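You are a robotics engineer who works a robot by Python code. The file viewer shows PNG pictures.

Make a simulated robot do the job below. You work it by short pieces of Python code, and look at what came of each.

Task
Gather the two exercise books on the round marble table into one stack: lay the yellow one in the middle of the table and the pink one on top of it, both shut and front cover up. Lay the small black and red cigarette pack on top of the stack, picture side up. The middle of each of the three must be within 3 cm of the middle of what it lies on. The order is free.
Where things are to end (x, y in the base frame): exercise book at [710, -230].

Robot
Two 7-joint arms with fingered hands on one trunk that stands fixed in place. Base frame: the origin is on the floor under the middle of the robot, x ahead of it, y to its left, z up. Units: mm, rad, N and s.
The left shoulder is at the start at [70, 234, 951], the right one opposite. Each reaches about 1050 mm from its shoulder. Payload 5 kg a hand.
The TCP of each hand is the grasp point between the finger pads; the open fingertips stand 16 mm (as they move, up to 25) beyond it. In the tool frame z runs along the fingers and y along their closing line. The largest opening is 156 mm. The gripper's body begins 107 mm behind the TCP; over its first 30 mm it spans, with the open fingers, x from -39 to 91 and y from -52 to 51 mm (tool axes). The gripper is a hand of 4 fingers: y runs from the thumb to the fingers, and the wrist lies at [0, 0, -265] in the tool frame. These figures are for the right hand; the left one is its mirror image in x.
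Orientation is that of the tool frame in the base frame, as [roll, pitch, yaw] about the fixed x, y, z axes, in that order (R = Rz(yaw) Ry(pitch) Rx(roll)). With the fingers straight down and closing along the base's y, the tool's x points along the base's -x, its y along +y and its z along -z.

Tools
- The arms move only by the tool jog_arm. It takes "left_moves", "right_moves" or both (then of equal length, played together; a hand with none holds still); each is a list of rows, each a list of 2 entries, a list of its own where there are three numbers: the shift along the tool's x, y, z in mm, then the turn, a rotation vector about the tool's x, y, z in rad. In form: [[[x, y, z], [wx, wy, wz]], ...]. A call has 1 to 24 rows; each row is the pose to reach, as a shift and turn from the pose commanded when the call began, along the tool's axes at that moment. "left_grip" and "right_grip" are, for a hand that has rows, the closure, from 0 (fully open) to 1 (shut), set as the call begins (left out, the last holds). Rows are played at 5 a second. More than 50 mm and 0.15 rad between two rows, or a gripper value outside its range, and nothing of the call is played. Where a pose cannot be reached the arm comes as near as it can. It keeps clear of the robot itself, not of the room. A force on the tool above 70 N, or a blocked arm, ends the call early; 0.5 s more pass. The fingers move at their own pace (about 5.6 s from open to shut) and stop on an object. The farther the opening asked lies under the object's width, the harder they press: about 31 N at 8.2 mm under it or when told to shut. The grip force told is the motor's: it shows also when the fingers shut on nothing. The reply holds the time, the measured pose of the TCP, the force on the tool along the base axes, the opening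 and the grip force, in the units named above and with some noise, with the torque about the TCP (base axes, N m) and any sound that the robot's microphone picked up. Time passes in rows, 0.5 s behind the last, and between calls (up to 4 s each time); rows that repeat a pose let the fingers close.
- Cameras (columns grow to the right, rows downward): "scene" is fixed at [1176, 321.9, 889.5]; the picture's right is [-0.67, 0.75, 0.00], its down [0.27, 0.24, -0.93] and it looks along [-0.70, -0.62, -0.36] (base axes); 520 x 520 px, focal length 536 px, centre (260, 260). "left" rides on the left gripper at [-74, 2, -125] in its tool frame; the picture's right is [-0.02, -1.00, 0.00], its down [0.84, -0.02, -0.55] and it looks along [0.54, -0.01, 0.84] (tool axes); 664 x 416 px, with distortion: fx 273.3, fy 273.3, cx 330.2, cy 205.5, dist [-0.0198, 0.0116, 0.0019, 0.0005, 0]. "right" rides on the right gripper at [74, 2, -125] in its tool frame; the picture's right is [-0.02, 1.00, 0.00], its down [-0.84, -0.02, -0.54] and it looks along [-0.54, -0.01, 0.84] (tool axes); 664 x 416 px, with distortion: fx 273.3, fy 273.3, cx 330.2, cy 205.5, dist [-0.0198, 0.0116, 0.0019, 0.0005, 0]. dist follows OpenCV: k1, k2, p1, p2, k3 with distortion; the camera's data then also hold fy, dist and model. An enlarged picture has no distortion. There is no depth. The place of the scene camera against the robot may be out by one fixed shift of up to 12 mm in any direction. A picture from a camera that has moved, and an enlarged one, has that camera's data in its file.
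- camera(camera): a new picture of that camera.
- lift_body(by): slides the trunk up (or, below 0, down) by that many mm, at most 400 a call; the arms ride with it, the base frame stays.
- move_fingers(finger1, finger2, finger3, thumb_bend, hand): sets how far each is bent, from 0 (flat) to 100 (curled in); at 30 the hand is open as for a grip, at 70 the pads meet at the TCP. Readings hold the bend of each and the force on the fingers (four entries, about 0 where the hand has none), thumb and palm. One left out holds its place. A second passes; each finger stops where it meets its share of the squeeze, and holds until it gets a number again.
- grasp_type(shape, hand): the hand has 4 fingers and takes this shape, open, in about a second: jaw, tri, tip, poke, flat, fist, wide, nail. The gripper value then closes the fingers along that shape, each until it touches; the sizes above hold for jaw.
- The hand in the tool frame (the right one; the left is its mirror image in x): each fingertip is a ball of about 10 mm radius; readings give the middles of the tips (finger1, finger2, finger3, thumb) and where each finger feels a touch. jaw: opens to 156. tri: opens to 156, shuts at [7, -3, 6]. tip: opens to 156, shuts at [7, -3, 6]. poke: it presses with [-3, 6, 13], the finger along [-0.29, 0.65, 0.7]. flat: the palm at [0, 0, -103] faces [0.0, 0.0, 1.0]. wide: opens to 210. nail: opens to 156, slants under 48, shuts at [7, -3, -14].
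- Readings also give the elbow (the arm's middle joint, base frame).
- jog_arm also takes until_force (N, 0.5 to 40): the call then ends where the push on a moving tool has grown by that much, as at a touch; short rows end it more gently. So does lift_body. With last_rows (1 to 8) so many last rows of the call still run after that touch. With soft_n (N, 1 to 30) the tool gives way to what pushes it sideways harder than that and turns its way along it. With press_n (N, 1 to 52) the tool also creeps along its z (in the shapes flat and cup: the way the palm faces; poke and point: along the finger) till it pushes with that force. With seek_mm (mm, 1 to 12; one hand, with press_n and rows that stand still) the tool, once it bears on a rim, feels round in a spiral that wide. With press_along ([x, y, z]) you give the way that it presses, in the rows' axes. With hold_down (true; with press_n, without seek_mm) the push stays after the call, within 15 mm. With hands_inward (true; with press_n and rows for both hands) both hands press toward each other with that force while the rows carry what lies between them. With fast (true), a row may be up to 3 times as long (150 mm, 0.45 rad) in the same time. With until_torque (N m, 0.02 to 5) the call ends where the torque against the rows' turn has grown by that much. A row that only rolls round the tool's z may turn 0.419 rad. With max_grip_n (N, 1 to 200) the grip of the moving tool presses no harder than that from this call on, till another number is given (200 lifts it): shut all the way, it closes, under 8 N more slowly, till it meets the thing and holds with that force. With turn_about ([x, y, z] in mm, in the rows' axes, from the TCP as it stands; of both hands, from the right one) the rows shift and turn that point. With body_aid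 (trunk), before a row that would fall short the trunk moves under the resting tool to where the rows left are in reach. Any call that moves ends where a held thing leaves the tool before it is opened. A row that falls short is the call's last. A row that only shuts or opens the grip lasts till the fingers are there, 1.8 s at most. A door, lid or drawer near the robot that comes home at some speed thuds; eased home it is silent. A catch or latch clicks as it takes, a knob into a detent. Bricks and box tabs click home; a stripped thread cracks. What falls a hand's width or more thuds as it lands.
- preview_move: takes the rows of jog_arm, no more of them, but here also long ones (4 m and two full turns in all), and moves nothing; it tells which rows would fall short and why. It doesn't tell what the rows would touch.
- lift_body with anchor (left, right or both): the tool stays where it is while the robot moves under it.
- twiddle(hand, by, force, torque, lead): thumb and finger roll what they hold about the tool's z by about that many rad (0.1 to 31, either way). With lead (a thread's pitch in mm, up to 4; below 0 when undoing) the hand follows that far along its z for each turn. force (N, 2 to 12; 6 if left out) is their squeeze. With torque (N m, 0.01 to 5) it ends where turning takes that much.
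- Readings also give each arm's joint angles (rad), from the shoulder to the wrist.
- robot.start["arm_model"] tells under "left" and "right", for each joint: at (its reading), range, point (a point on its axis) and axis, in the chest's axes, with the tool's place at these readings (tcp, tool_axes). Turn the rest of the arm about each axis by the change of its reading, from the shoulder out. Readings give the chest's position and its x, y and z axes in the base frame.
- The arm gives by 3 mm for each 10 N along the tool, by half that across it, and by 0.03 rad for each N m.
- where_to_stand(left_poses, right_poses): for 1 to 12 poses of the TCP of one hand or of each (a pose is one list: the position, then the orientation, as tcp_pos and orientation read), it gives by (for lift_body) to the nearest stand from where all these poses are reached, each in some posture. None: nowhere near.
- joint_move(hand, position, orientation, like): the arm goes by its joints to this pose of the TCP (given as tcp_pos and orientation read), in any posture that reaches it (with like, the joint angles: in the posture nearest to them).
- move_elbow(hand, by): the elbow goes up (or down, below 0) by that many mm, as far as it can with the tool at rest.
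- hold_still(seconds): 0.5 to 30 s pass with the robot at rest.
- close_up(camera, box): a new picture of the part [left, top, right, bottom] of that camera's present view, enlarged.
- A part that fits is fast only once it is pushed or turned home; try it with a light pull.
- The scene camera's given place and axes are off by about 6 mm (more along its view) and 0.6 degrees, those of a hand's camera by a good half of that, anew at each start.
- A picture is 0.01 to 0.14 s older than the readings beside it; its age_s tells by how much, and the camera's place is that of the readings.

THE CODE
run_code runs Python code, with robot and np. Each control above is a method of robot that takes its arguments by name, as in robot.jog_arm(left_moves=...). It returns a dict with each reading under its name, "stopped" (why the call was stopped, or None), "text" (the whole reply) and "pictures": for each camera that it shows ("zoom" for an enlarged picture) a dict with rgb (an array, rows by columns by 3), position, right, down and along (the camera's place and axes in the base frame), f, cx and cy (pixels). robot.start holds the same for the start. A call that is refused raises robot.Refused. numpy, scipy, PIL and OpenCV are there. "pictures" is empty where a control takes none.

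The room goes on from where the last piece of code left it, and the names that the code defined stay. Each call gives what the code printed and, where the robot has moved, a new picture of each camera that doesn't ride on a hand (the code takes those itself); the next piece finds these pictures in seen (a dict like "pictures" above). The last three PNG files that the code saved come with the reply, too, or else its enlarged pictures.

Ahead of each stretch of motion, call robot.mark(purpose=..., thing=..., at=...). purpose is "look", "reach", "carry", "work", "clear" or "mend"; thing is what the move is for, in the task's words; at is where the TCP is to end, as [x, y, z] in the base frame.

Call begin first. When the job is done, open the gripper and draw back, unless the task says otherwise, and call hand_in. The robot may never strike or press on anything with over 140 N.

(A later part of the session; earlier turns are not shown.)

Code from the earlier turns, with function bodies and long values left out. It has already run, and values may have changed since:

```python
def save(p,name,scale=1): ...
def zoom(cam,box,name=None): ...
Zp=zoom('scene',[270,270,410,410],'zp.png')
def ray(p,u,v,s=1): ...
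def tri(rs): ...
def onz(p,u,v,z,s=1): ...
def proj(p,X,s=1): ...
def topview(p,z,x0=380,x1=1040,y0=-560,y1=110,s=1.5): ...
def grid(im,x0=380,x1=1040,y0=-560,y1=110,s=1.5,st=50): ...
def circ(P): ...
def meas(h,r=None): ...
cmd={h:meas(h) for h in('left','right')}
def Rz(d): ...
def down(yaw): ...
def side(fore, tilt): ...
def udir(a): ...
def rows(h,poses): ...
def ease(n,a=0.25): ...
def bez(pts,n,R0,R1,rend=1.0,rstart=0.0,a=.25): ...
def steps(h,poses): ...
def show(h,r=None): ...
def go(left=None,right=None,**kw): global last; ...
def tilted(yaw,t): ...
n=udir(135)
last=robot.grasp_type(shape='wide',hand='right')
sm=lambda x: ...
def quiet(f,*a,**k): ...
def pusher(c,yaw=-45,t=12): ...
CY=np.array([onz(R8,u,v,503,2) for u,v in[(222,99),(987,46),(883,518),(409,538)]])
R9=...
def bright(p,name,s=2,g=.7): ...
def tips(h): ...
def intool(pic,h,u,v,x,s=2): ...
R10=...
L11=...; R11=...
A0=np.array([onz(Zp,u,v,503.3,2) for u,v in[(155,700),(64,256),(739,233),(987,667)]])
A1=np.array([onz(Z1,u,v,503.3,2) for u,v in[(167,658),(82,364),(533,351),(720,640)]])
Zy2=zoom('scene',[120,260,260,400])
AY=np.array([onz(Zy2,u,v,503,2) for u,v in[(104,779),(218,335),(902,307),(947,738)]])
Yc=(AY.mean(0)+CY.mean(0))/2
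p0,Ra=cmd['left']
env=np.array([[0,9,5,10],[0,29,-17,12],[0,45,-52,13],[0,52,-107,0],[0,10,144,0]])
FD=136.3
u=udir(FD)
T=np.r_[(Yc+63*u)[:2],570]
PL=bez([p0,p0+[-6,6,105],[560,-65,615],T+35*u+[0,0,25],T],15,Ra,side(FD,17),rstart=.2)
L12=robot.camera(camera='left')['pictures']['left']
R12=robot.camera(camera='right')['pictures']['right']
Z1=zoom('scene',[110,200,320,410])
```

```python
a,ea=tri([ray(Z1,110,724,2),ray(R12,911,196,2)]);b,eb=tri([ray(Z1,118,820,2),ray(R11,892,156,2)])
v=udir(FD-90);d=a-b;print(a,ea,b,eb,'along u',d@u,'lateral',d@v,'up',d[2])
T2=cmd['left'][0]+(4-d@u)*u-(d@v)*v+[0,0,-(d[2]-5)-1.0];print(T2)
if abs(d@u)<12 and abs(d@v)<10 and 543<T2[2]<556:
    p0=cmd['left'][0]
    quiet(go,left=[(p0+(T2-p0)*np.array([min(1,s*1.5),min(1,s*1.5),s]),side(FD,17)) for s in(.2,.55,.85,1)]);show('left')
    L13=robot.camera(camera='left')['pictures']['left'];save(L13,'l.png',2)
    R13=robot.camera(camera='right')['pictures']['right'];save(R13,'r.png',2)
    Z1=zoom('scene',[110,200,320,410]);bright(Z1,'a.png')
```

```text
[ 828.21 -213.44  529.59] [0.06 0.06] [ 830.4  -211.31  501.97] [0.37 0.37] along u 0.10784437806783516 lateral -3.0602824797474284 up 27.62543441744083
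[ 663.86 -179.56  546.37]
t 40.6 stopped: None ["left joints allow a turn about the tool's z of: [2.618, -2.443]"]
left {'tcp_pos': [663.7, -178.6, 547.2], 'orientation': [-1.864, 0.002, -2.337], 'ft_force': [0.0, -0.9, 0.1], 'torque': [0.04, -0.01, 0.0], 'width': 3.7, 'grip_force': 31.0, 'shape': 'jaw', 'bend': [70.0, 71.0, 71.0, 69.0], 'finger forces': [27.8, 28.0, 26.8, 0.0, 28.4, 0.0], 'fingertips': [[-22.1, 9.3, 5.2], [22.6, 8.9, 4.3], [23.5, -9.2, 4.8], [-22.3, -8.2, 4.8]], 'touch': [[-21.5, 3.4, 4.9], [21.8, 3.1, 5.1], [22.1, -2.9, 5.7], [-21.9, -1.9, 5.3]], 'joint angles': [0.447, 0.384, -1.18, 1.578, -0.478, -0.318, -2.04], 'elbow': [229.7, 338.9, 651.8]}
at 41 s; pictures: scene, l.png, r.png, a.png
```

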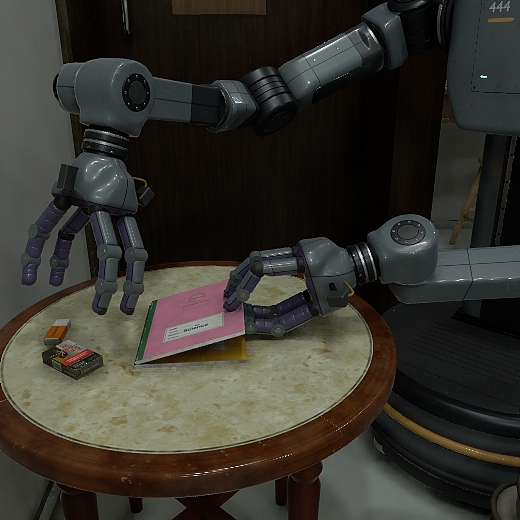

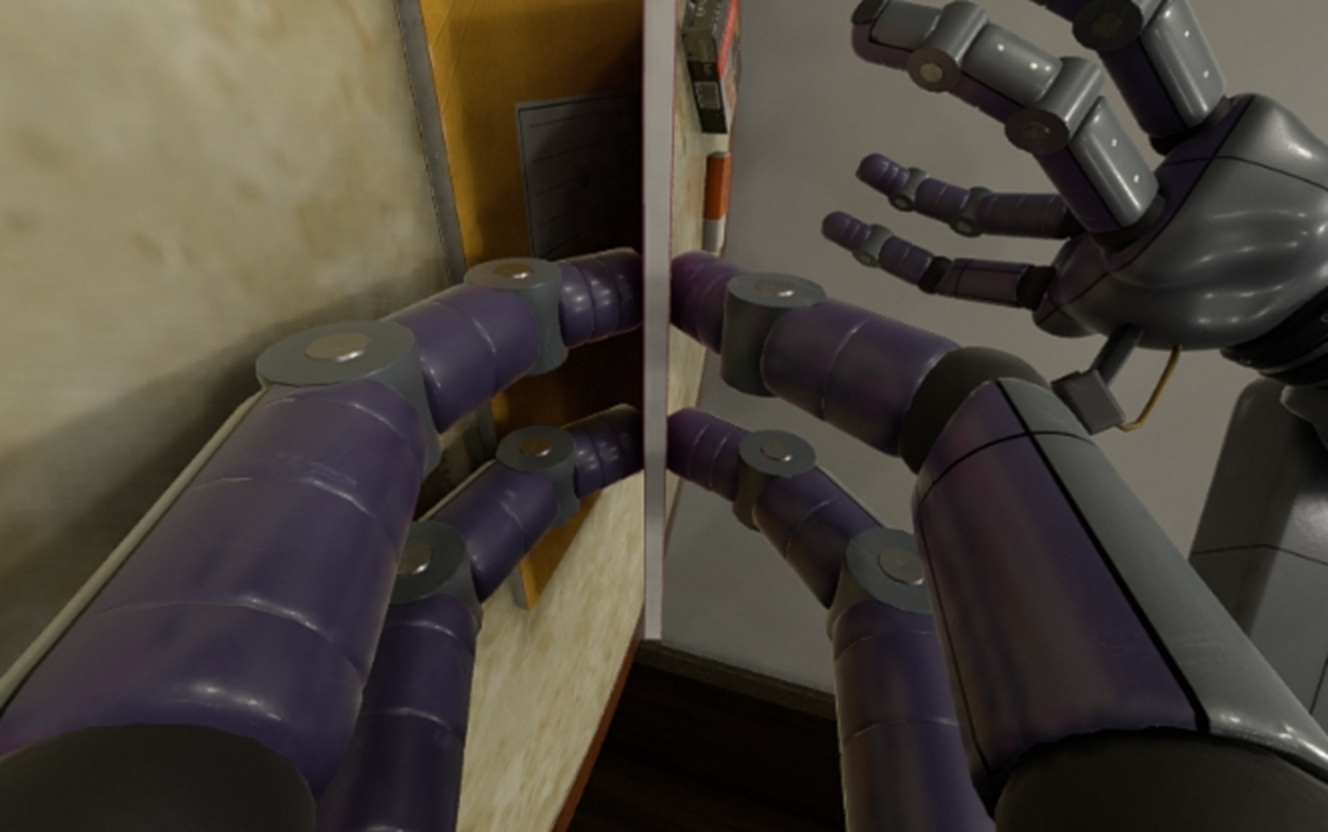

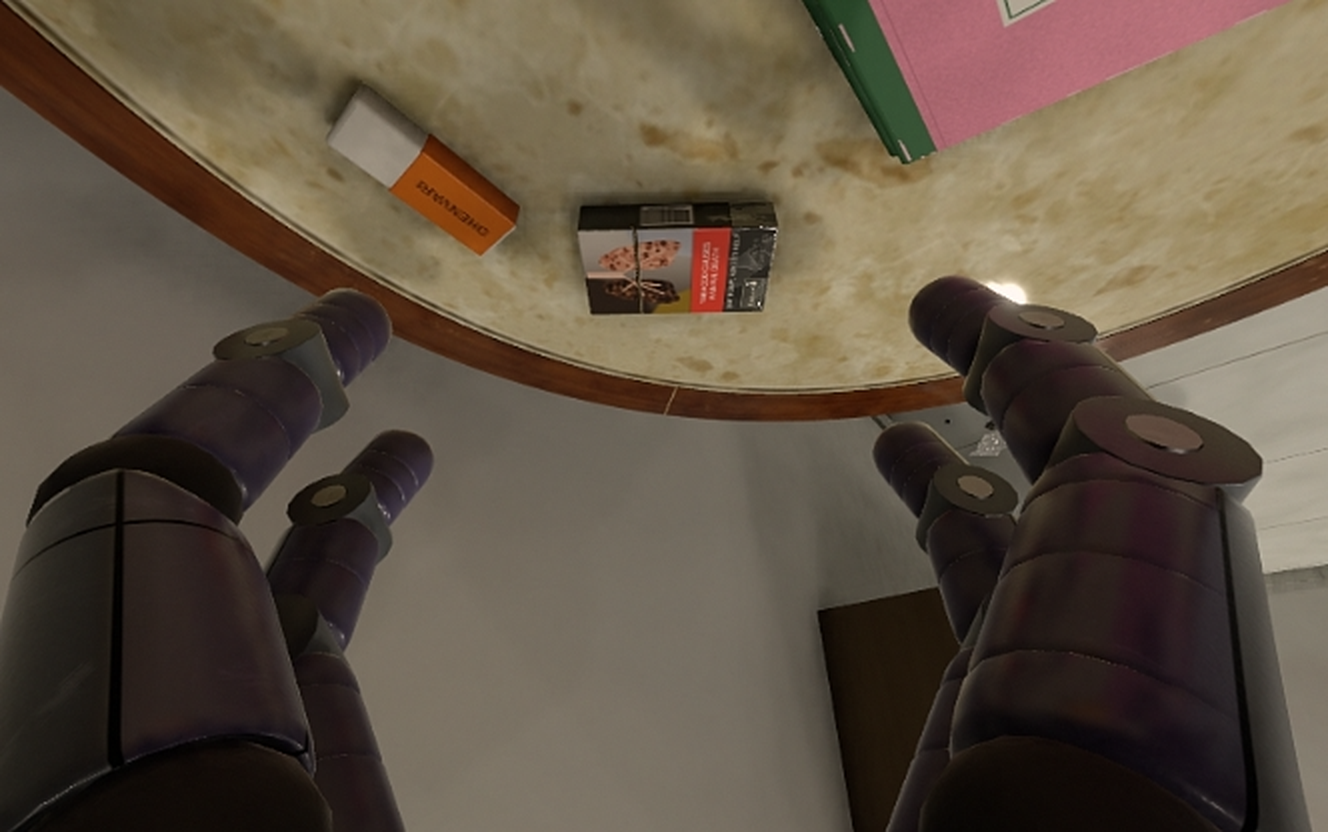

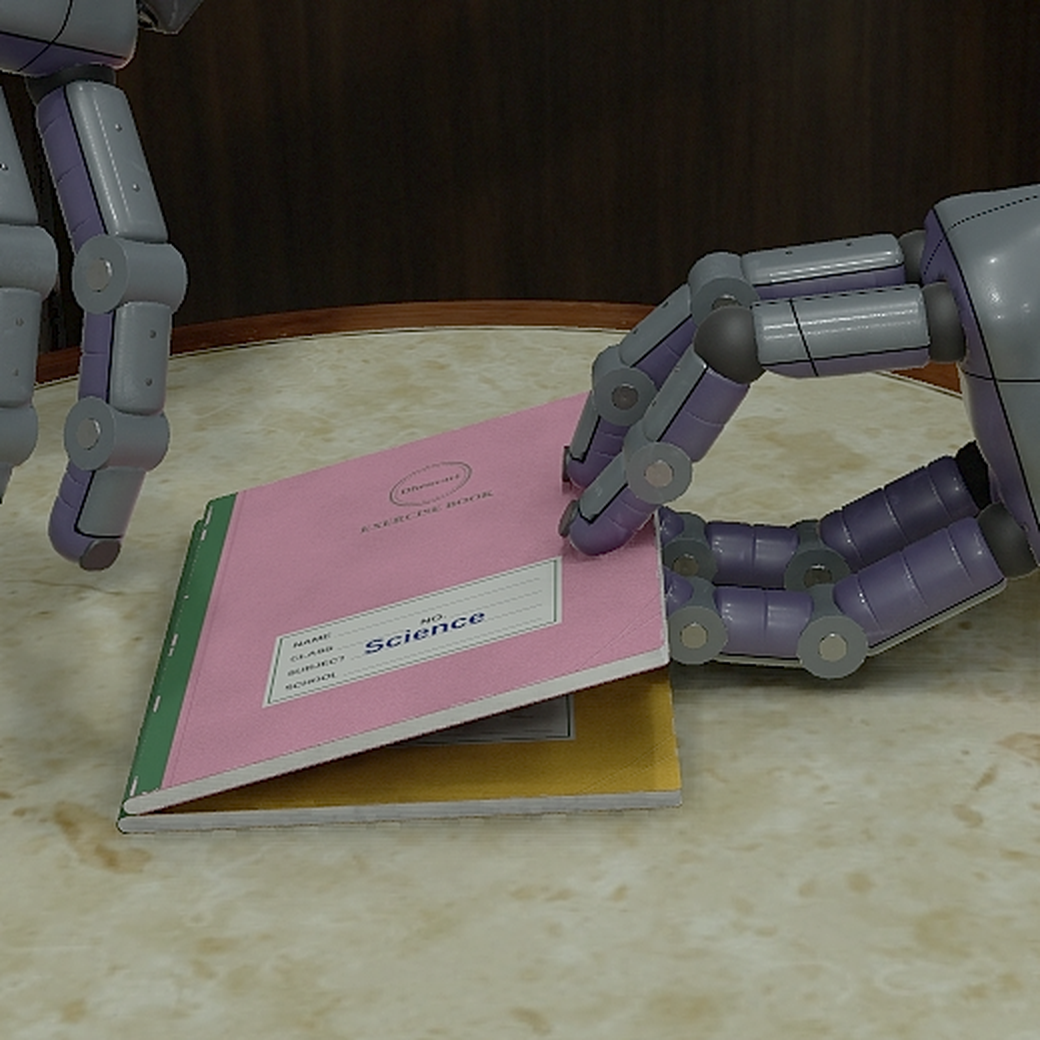

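```python
base=cmd['left'][0].copy()
def rel(ub,zb,al,yb):
    R=side(FD,al);return np.r_[(base+ub*u)[:2],zb]-R.apply([0,yb,5.5]),R
tab=[(-1,533,18.5,14),(0,532,22,17),(1.5,529.5,26.5,20),(3,526,31.5,22),(5,522.5,36,22),(7,519.5,39.5,22),(9.5,517.5,42,22),(13,517,43,22),(17,516.5,43.5,22),(21,516,44,22),(25,515.5,44,22),(30,515.5,44,22),(37,517,44,22),(44,522,44,22)]
PL=[rel(*r) for r in tab]
print(np.array([p for p,_ in PL]),steps('left',PL))
pv=robot.preview_move(left_moves=rows('left',PL))['text'];print(pv)
if pv.startswith('every'):
    robot.mark(purpose='clear',thing='pink exercise book',at=PL[-1][0].round().tolist())
    quiet(go,left=PL,left_grip=0.845);show('left')
    L14=robot.camera(camera='left')['pictures']['left'];save(L14,'l.png',2)
    R14=robot.camera(camera='right')['pictures']['right'];save(R14,'r.png',2)
    Z1=zoom('scene',[110,200,320,410]);bright(Z1,'a.png')
```

```text
[[ 664.02 -179.72  548.02]
 [ 664.77 -180.44  549.82]
 [ 665.66 -181.29  549.85]
 [ 666.61 -182.19  547.63]
 [ 666.37 -181.97  543.53]
 [ 665.84 -181.46  539.97]
 [ 664.68 -180.35  537.53]
 [ 662.4  -178.17  536.84]
 [ 659.63 -175.53  536.24]
 [ 656.86 -172.88  535.65]
 [ 653.97 -170.12  535.15]
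 [ 650.36 -166.66  535.15]
 [ 645.29 -161.83  536.65]
 [ 640.23 -156.99  541.65]] (np.float64(8.6), 0.087)
every row is in reach
left fingertips at the last pose, as now bent (base frame): [[653.0, -140.0, 531.0], [623.0, -171.0, 531.0], [632.0, -180.0, 544.0], [662.0, -148.0, 544.0]]
t 43.9 stopped: None ["left joints allow a turn about the tool's z of: [2.094, -3.142]"]
Traceback (most recent call last):
  File "code26", line 11, in <module>
    quiet(go,left=PL,left_grip=0.845);show('left')
                                      ~~~~^^^^^^^^
  File "code6", line 34, in show
    print(h,{k[len(h)+1:]:(np.array(v).tolist() if not isinstance(v,str) else v) for k,v in r.items() if k.startswith(h+'_')})
                           ~~~~~~~~^^^
ValueError: setting an array element with a sequence. The requested array has an inhomogeneous shape after 1 dimensions. The detected shape was (4,) + inhomogeneous part.
at 44 s; pictures: scene
```

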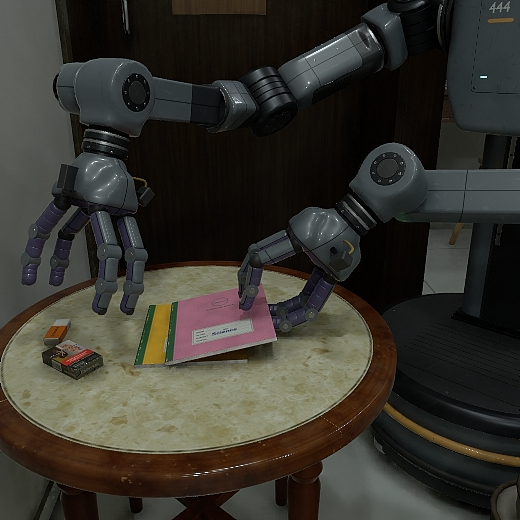

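```python
def show(h,r=None):
    r=r or last
    print('\n'.join(l for l in r['text'].split('\n') if l.startswith(h+'_')))
show('left')
L14=robot.camera(camera='left')['pictures']['left'];save(L14,'l.png',2)
R14=robot.camera(camera='right')['pictures']['right'];save(R14,'r.png',2)
Z1=zoom('scene',[125,210,325,410]);bright(Z1,'a.png')
```

```text
left_tcp_pos: [639.2, -157.4, 541.2]
left_orientation: [-2.338, 0.003, -2.333]
left_ft_force: [0.2, -0.2, -1.2]
left_torque: [-0.03, 0.03, 0.01]
left_width: 26.0
left_grip_force: 0.0
left_shape: jaw
left_bend: [64.0, 64.0, 64.0, 63.0]
left_finger forces: [0.5, 0.1, 0.1, 0.0, 0.0, 0.0]
left_fingertips: [[-22.6, 21.7, 5.8], [21.8, 21.9, 6.6], [22.2, -21.4, 5.6], [-22.1, -22.8, 6.8]]
left_touch: [[-22.4, 14.3, 1.2], -, -, -]
left_joint angles: [0.929, 0.489, -1.536, 1.822, 0.375, -0.84, -2.292]
left_elbow: [330.6, 367.5, 753.4]
at 44 s; pictures: l.png, r.png, a.png
```

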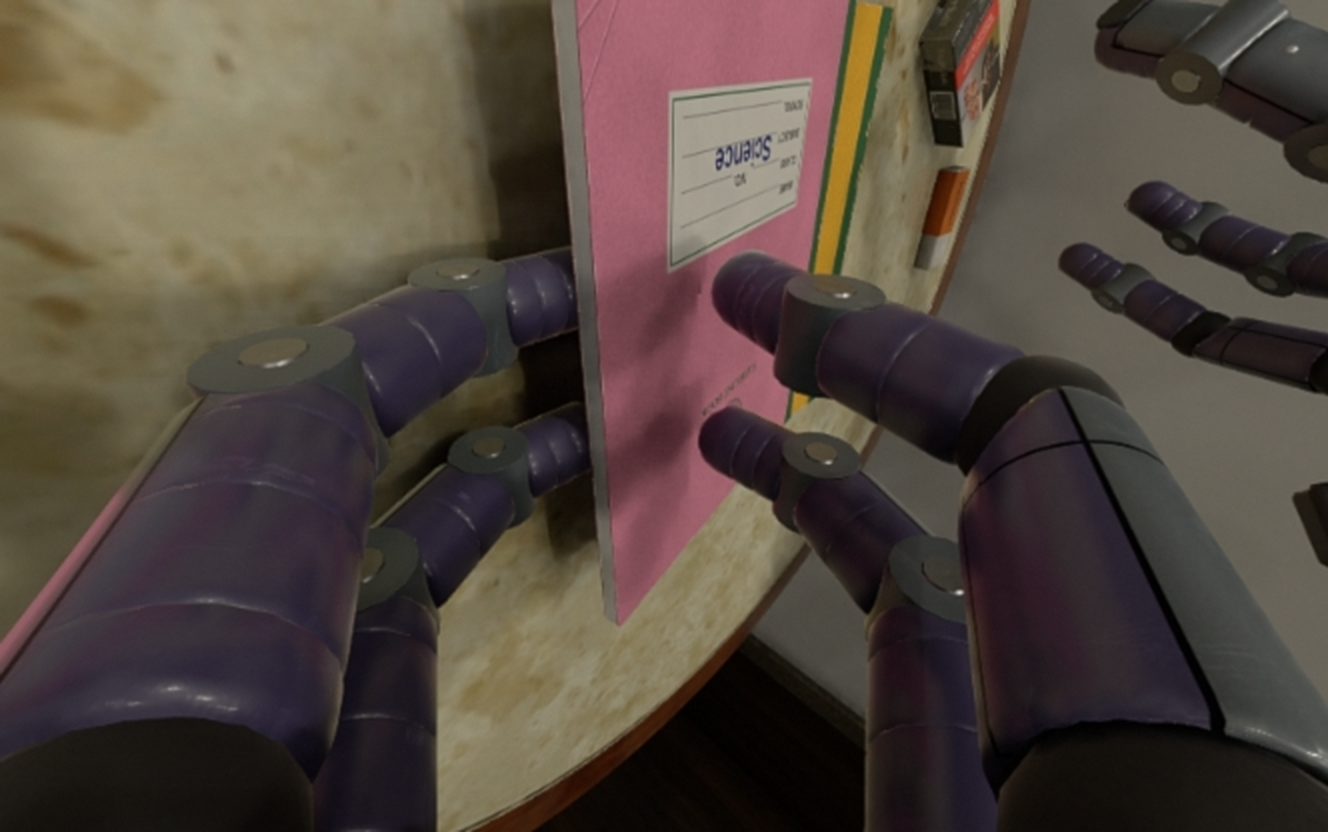

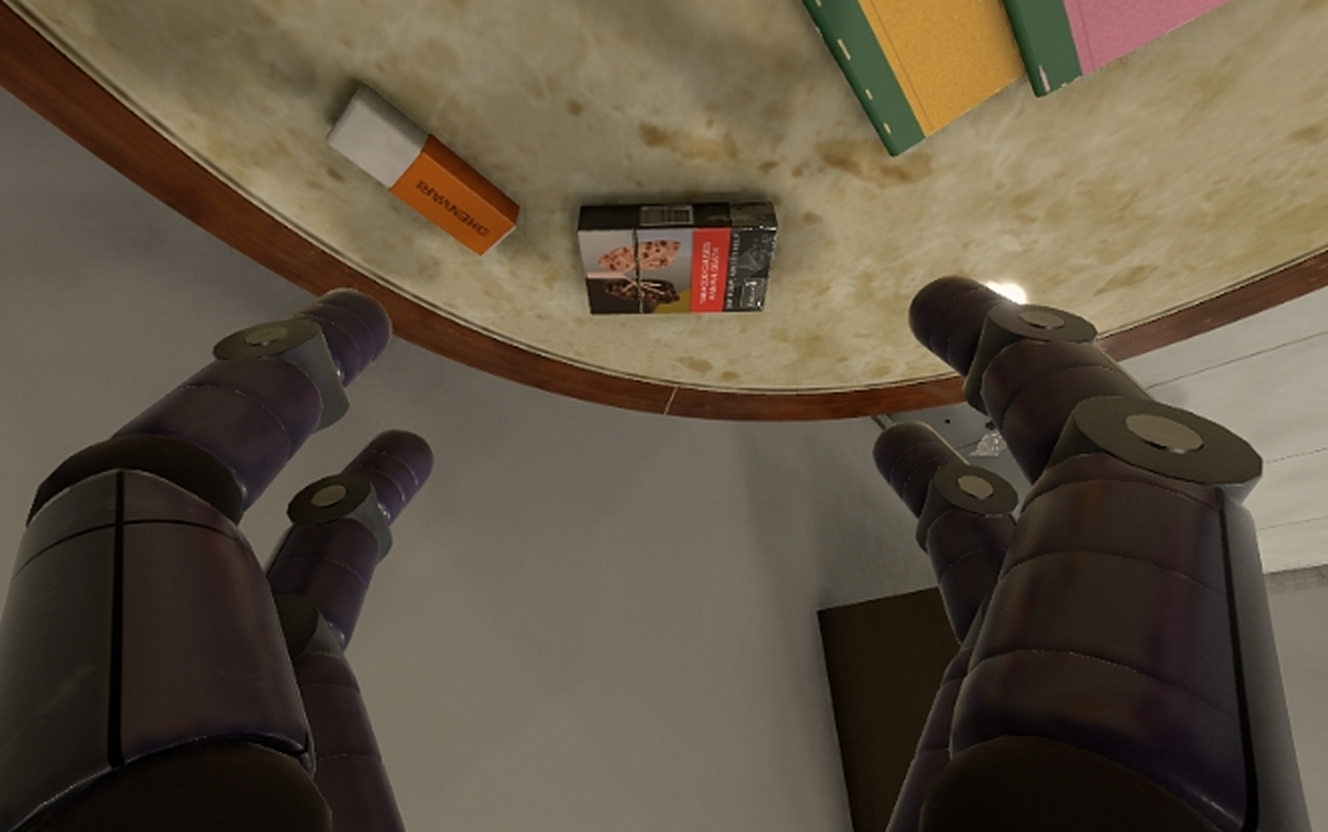

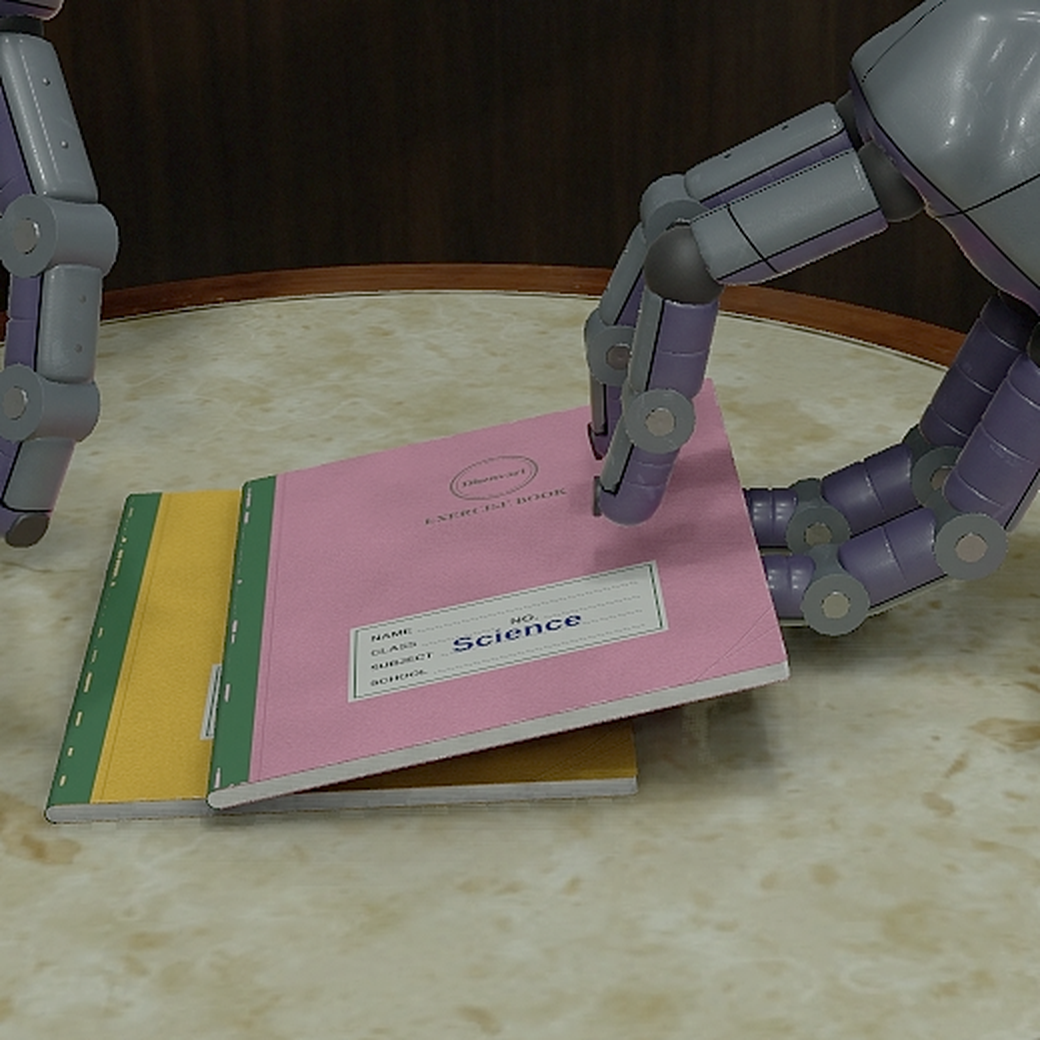

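```python
a,ea=tri([ray(Z1,208,796,2),ray(R14,1037,97,2)]);b,eb=tri([ray(Z1,46,810,2),ray(R14,892,156,2)])
d=a-b;d2=onz(Z1,243,482,a[2],2)-onz(Z1,127,495,b[2],2);print(a,b,d@u,d@v,d2@u,d2@v)
du=((d+d2)/2)@u;dv=((d+d2)/2)@v;dyaw=np.degrees((d@u-d2@u)/184);print(du,dv,dyaw)
p0,Ra=cmd['left'];TL3=p0-(du-2)*u-dv*v+[0,0,-4.5]
PL=bez([p0,TL3],8,Ra,side(FD-dyaw,44))
H=np.r_[(Yc-(76-24)*u)[:2],512+10.5]
Rr=tilted(6,22);TR=H-Rr.apply([22,75.8,6.2])
q0=cmd['right'][0];PR=bez([q0,TR+[10,5,55],TR+[0,0,12]],8,Rr,Rr)
print(TL3,TR)
pv=robot.preview_move(right_moves=rows('right',PR),left_moves=rows('left',PL))['text'];print(pv)
if pv.startswith('every') and 30<du<50 and abs(dyaw)<4:
    robot.mark(purpose='mend',thing='pink exercise book',at=TL3.round().tolist())
    quiet(go,left=PL,right=PR);show('left');show('right')
    L15=robot.camera(camera='left')['pictures']['left'];save(L15,'l.png',2)
    R15=robot.camera(camera='right')['pictures']['right'];save(R15,'r.png',2)
    Z1=zoom('scene',[100,210,300,410]);bright(Z1,'a.png')
```

```text
[ 804.57 -177.07  508.01] [ 830.37 -211.16  501.7 ] 42.20428889304357 6.828154829406978 37.22195931623905 6.6319062387463585
39.71312410464131 6.7300305340766675 1.5514481352940237
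[ 662.85 -187.91  537.15] [ 773.6  -337.41  536.49]
every row is in reach
left fingertips at the last pose, as now bent (base frame): [[670.0, -165.0, 517.0], [639.0, -196.0, 517.0], [660.0, -217.0, 548.0], [692.0, -187.0, 549.0]]
right fingertips at the last pose, as now bent (base frame): [[747.0, -263.0, 534.0], [788.0, -260.0, 550.0], [804.0, -409.0, 550.0], [763.0, -414.0, 533.0]]
t 45.9 stopped: None ["left joints allow a turn about the tool's z of: [2.094, -2.793]", "right joints allow a turn about the tool's z of: [1.571, -4.712]"]
left_tcp_pos: [662.2, -188.1, 536.4]
left_orientation: [-2.343, 0.003, -2.359]
left_ft_force: [0.0, -0.1, -1.3]
left_torque: [0.01, 0.01, -0.01]
left_width: 25.5
left_grip_force: 0.1
left_shape: jaw
left_bend: [64.0, 64.0, 64.0, 63.0]
left_finger forces: [0.5, 0.1, 0.1, 0.0, 0.0, 0.1]
left_fingertips: [[-22.6, 21.7, 5.8], [21.8, 21.9, 6.6], [22.2, -21.4, 5.6], [-22.1, -22.8, 6.8]]
left_touch: [[-21.7, 13.9, 1.1], -, -, -]
left_joint angles: [0.965, 0.387, -1.545, 1.693, 0.436, -0.801, -2.339]
left_elbow: [346.6, 333.1, 759.1]
right_tcp_pos: [773.1, -336.7, 547.8]
right_orientation: [3.139, 0.389, -3.04]
right_ft_force: [0.9, 0.1, 0.4]
right_torque: [-0.03, -0.02, 0.0]
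right_width: 130.0
right_grip_force: 0.1
right_shape: wide
right_bend: [36.0, 36.0, 36.0, 37.0]
right_finger forces: [0.0, 0.0, 0.1, 0.0, 0.0, 0.0]
right_fingertips: [[22.0, 75.8, 6.2], [-22.3, 74.2, 5.7], [-21.8, -75.2, 6.4], [22.2, -75.4, 5.8]]
right_joint angles: [0.721, 0.768, -0.576, 1.286, -2.241, 1.29, 1.655]
right_elbow: [265.9, -463.2, 769.7]
at 46 s; pictures: scene, l.png, r.png, a.png
```

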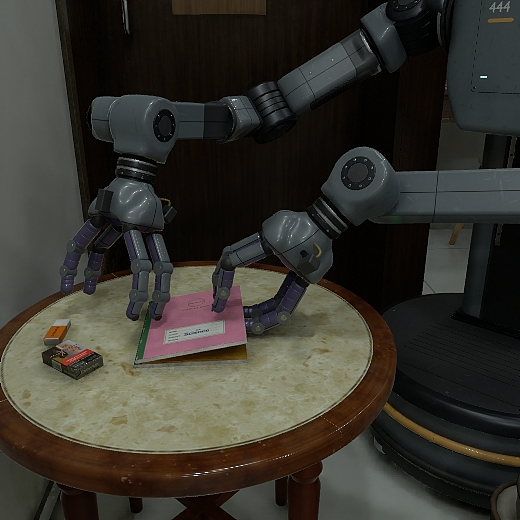

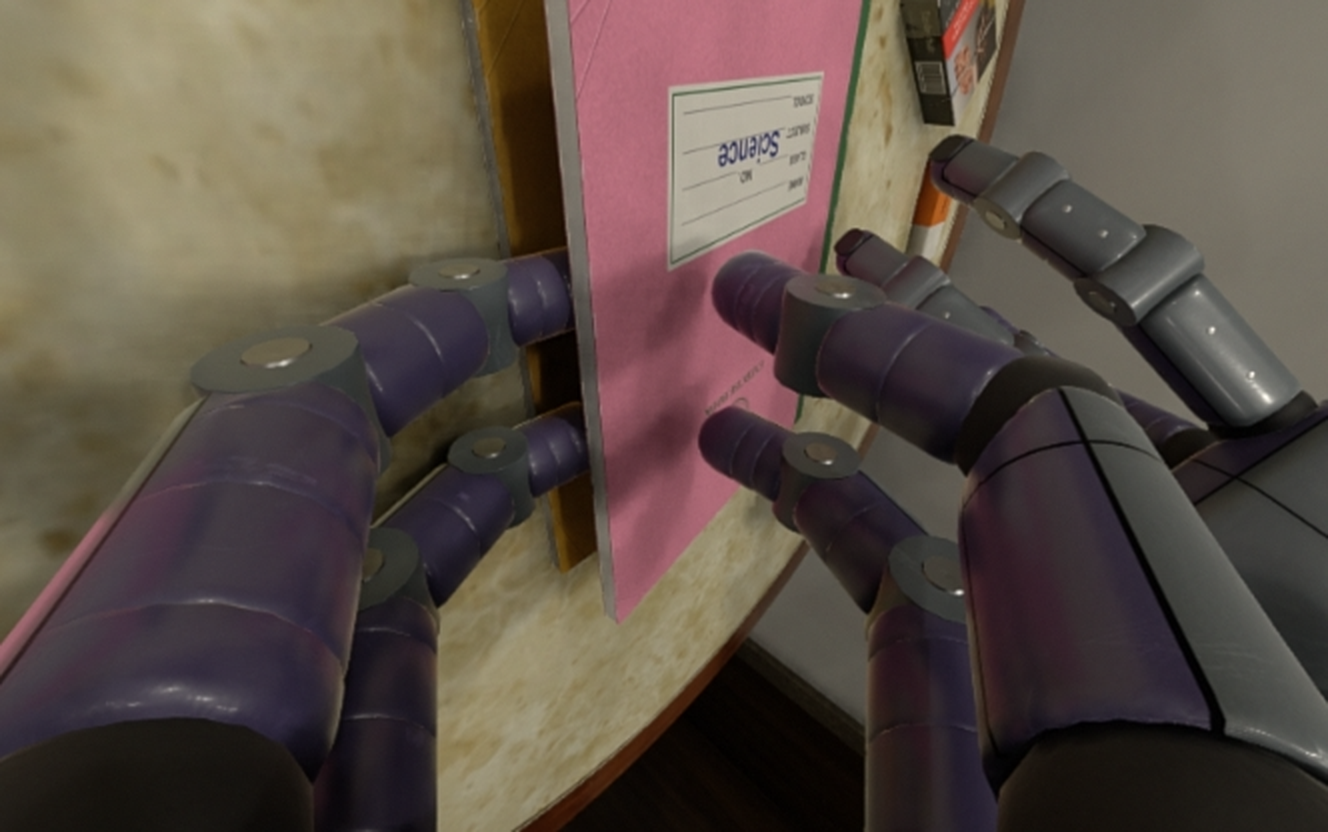

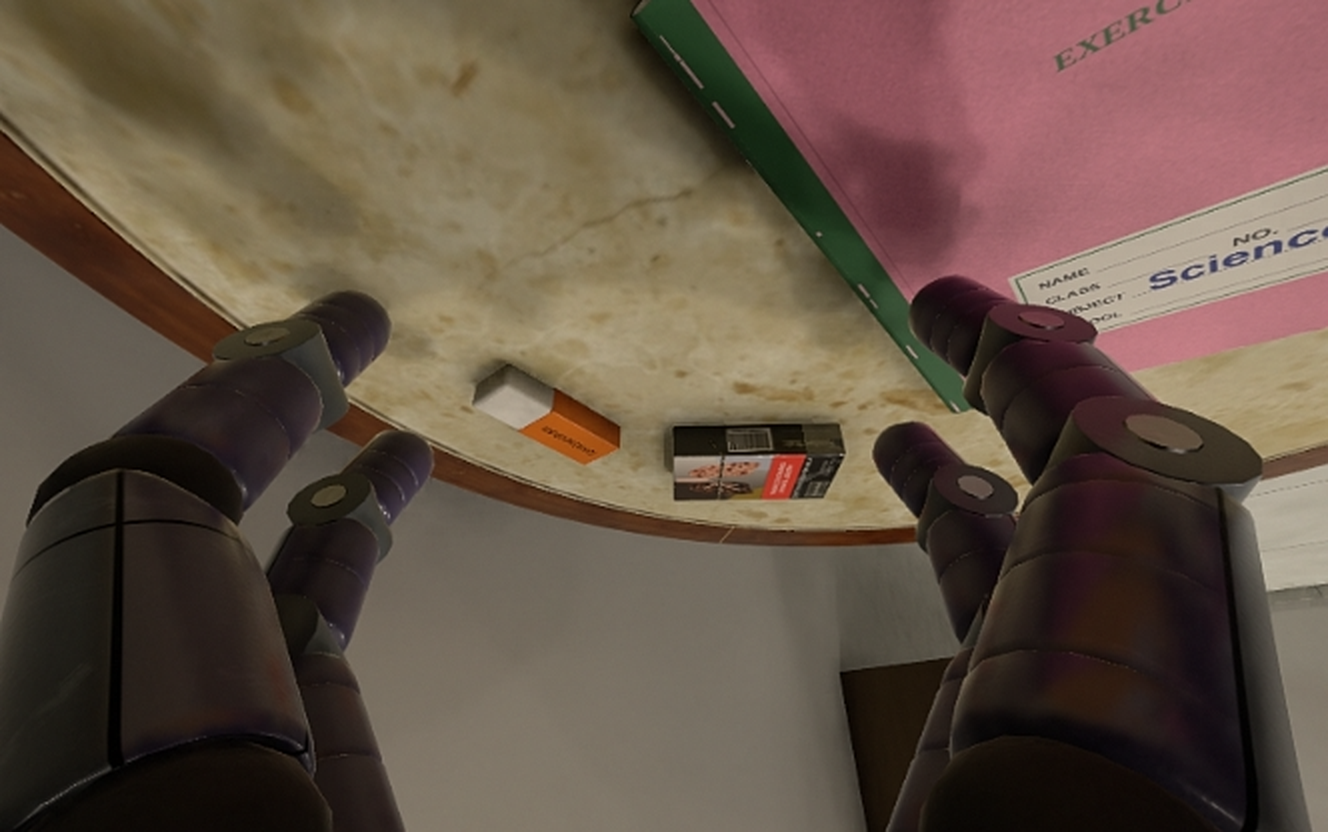

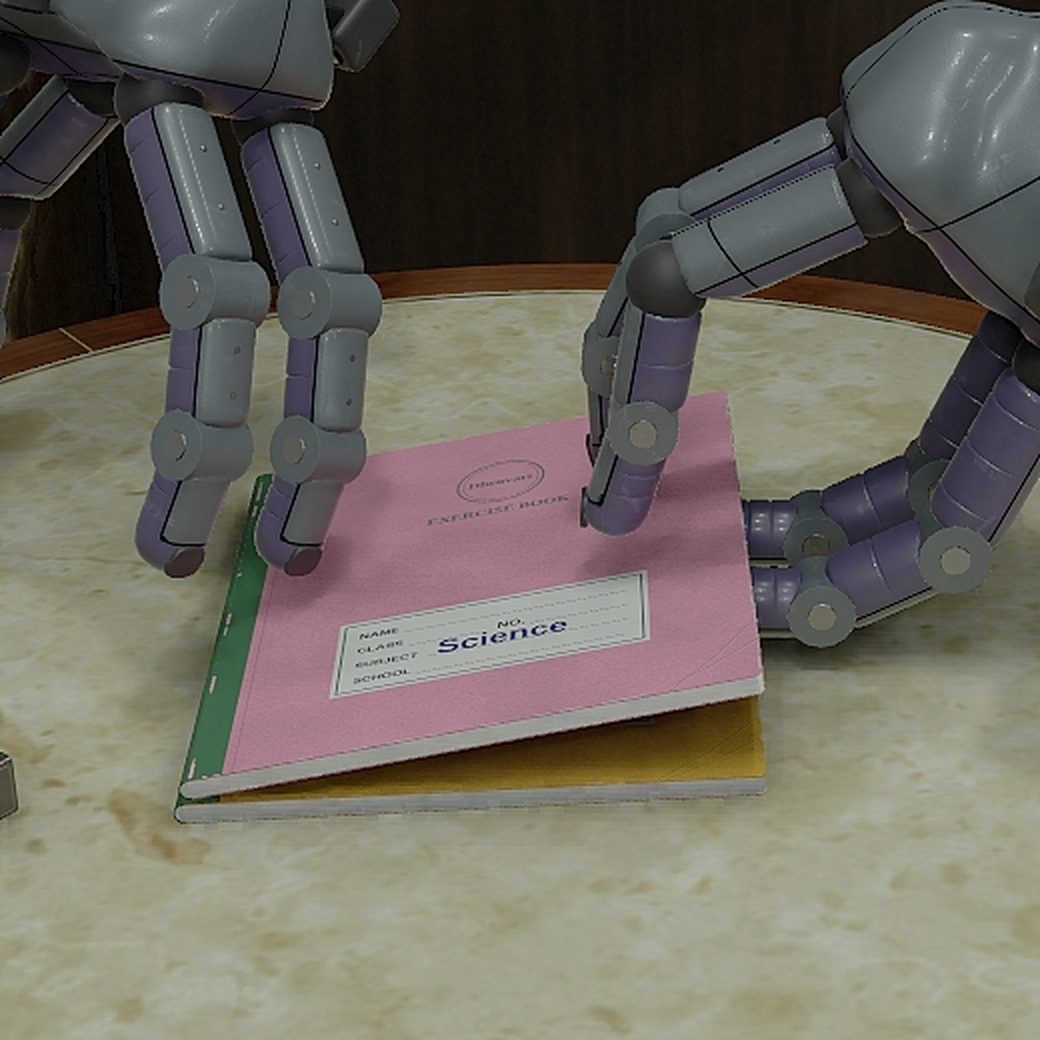

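```python
robot.mark(purpose='work',thing='pink exercise book',at=TR.round().tolist())
q0=cmd['right'][0]
quiet(go,right=[(q0+[0,0,-z],Rr) for z in(3,5,6,6.5,7)],press_n=4,hold_down=True,press_along=Rr.inv().apply([0,0,-1]).tolist());show('right');show('left')
Z1=zoom('scene',[100,210,300,410]);bright(Z1,'a.png')
```

```text
t 47.4 stopped: None ["right joints allow a turn about the tool's z of: [1.571, -4.712]"]
right_tcp_pos: [773.0, -338.4, 536.1]
right_orientation: [3.127, 0.387, -3.043]
right_ft_force: [0.5, -0.9, 4.6]
right_still pressing with: 4
right_torque: [0.36, 0.09, 0.06]
right_width: 131.2
right_grip_force: 0.1
right_shape: wide
right_bend: [36.0, 36.0, 36.0, 37.0]
right_finger forces: [4.7, 0.0, 0.1, 0.1, 0.1, 0.1]
right_fingertips: [[22.0, 75.8, 6.2], [-22.3, 74.2, 5.7], [-21.8, -75.2, 6.4], [22.2, -75.4, 5.8]]
right_touch: [[28.3, 82.1, 16.1], -, -, -]
right_joint angles: [0.712, 0.761, -0.576, 1.267, -2.236, 1.271, 1.646]
right_elbow: [264.0, -463.8, 765.9]
left_tcp_pos: [662.0, -187.8, 536.4]
left_orientation: [-2.343, 0.003, -2.359]
left_ft_force: [0.9, 0.3, -1.6]
left_torque: [0.01, 0.0, -0.01]
left_width: 25.5
left_grip_force: 0.0
left_shape: jaw
left_bend: [63.0, 63.0, 64.0, 63.0]
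left_finger forces: [0.8, 0.6, 0.0, 0.1, 0.0, 0.0]
left_fingertips: [[-22.2, 22.3, 6.4], [21.8, 21.9, 6.6], [22.2, -21.4, 5.6], [-22.1, -22.8, 6.8]]
left_touch: [[-23.0, 15.2, 2.5], [21.6, 14.9, 1.0], -, -]
left_joint angles: [0.963, 0.389, -1.545, 1.693, 0.435, -0.801, -2.337]
left_elbow: [346.6, 333.1, 759.1]
at 47 s; pictures: scene, a.png
```

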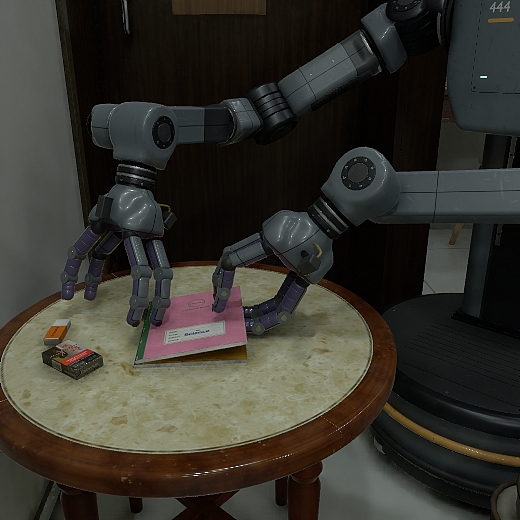

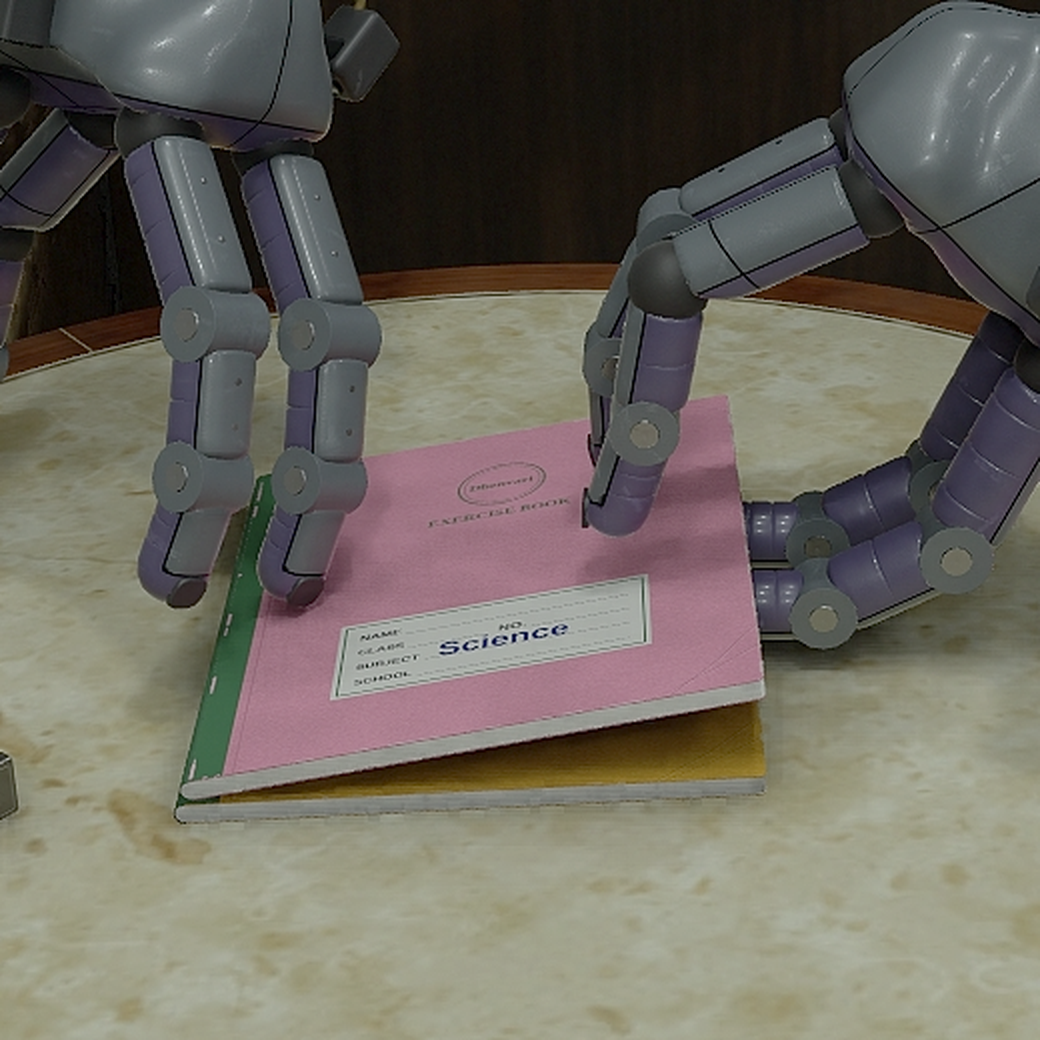

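```python
p0,Ra=cmd['left']
PL=[(p0+a*u+[0,0,z],Ra) for a,z in[(2,-.5),(5,-1.2),(9,-1.5),(13,-1.7),(17,-2),(21,-2),(26,-2),(32,-1),(38,0)]]
robot.mark(purpose='clear',thing='pink exercise book',at=PL[-1][0].round().tolist())
quiet(go,left=PL);show('left');show('right')
L16=robot.camera(camera='left')['pictures']['left'];save(L16,'l.png',2)
Z1=zoom('scene',[100,210,300,410]);bright(Z1,'a.png')
```

```text
t 49.7 stopped: None ["left joints allow a turn about the tool's z of: [2.094, -3.142]"]
left_tcp_pos: [634.6, -162.4, 536.9]
left_orientation: [-2.343, 0.003, -2.359]
left_ft_force: [0.0, -0.4, -0.2]
left_torque: [0.0, 0.01, 0.0]
left_width: 26.1
left_grip_force: 0.0
left_shape: jaw
left_bend: [64.0, 64.0, 64.0, 63.0]
left_finger forces: [0.0, 0.1, 0.0, 0.0, 0.0, 0.0]
left_fingertips: [[-23.0, 21.1, 6.8], [21.8, 21.9, 6.6], [22.2, -21.4, 5.6], [-22.1, -22.8, 6.8]]
left_joint angles: [0.934, 0.482, -1.552, 1.813, 0.386, -0.819, -2.307]
left_elbow: [332.1, 367.5, 755.6]
right_tcp_pos: [773.5, -338.0, 533.0]
right_orientation: [3.135, 0.388, -3.04]
right_ft_force: [0.3, 0.1, 4.9]
right_still pressing with: 4
right_torque: [0.3, 0.1, 0.01]
right_width: 131.2
right_grip_force: 0.0
right_shape: wide
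right_bend: [36.0, 36.0, 36.0, 36.0]
right_finger forces: [4.0, 0.0, 0.0, 0.0, 0.0, 0.0]
right_fingertips: [[22.0, 75.8, 6.2], [-22.3, 74.2, 5.7], [-21.8, -75.2, 6.4], [22.2, -75.4, 5.8]]
right_touch: [[28.2, 81.9, 15.9], -, -, -]
right_joint angles: [0.709, 0.763, -0.579, 1.267, -2.239, 1.265, 1.644]
right_elbow: [261.7, -462.8, 765.0]
at 50 s; pictures: scene, l.png, a.png
```

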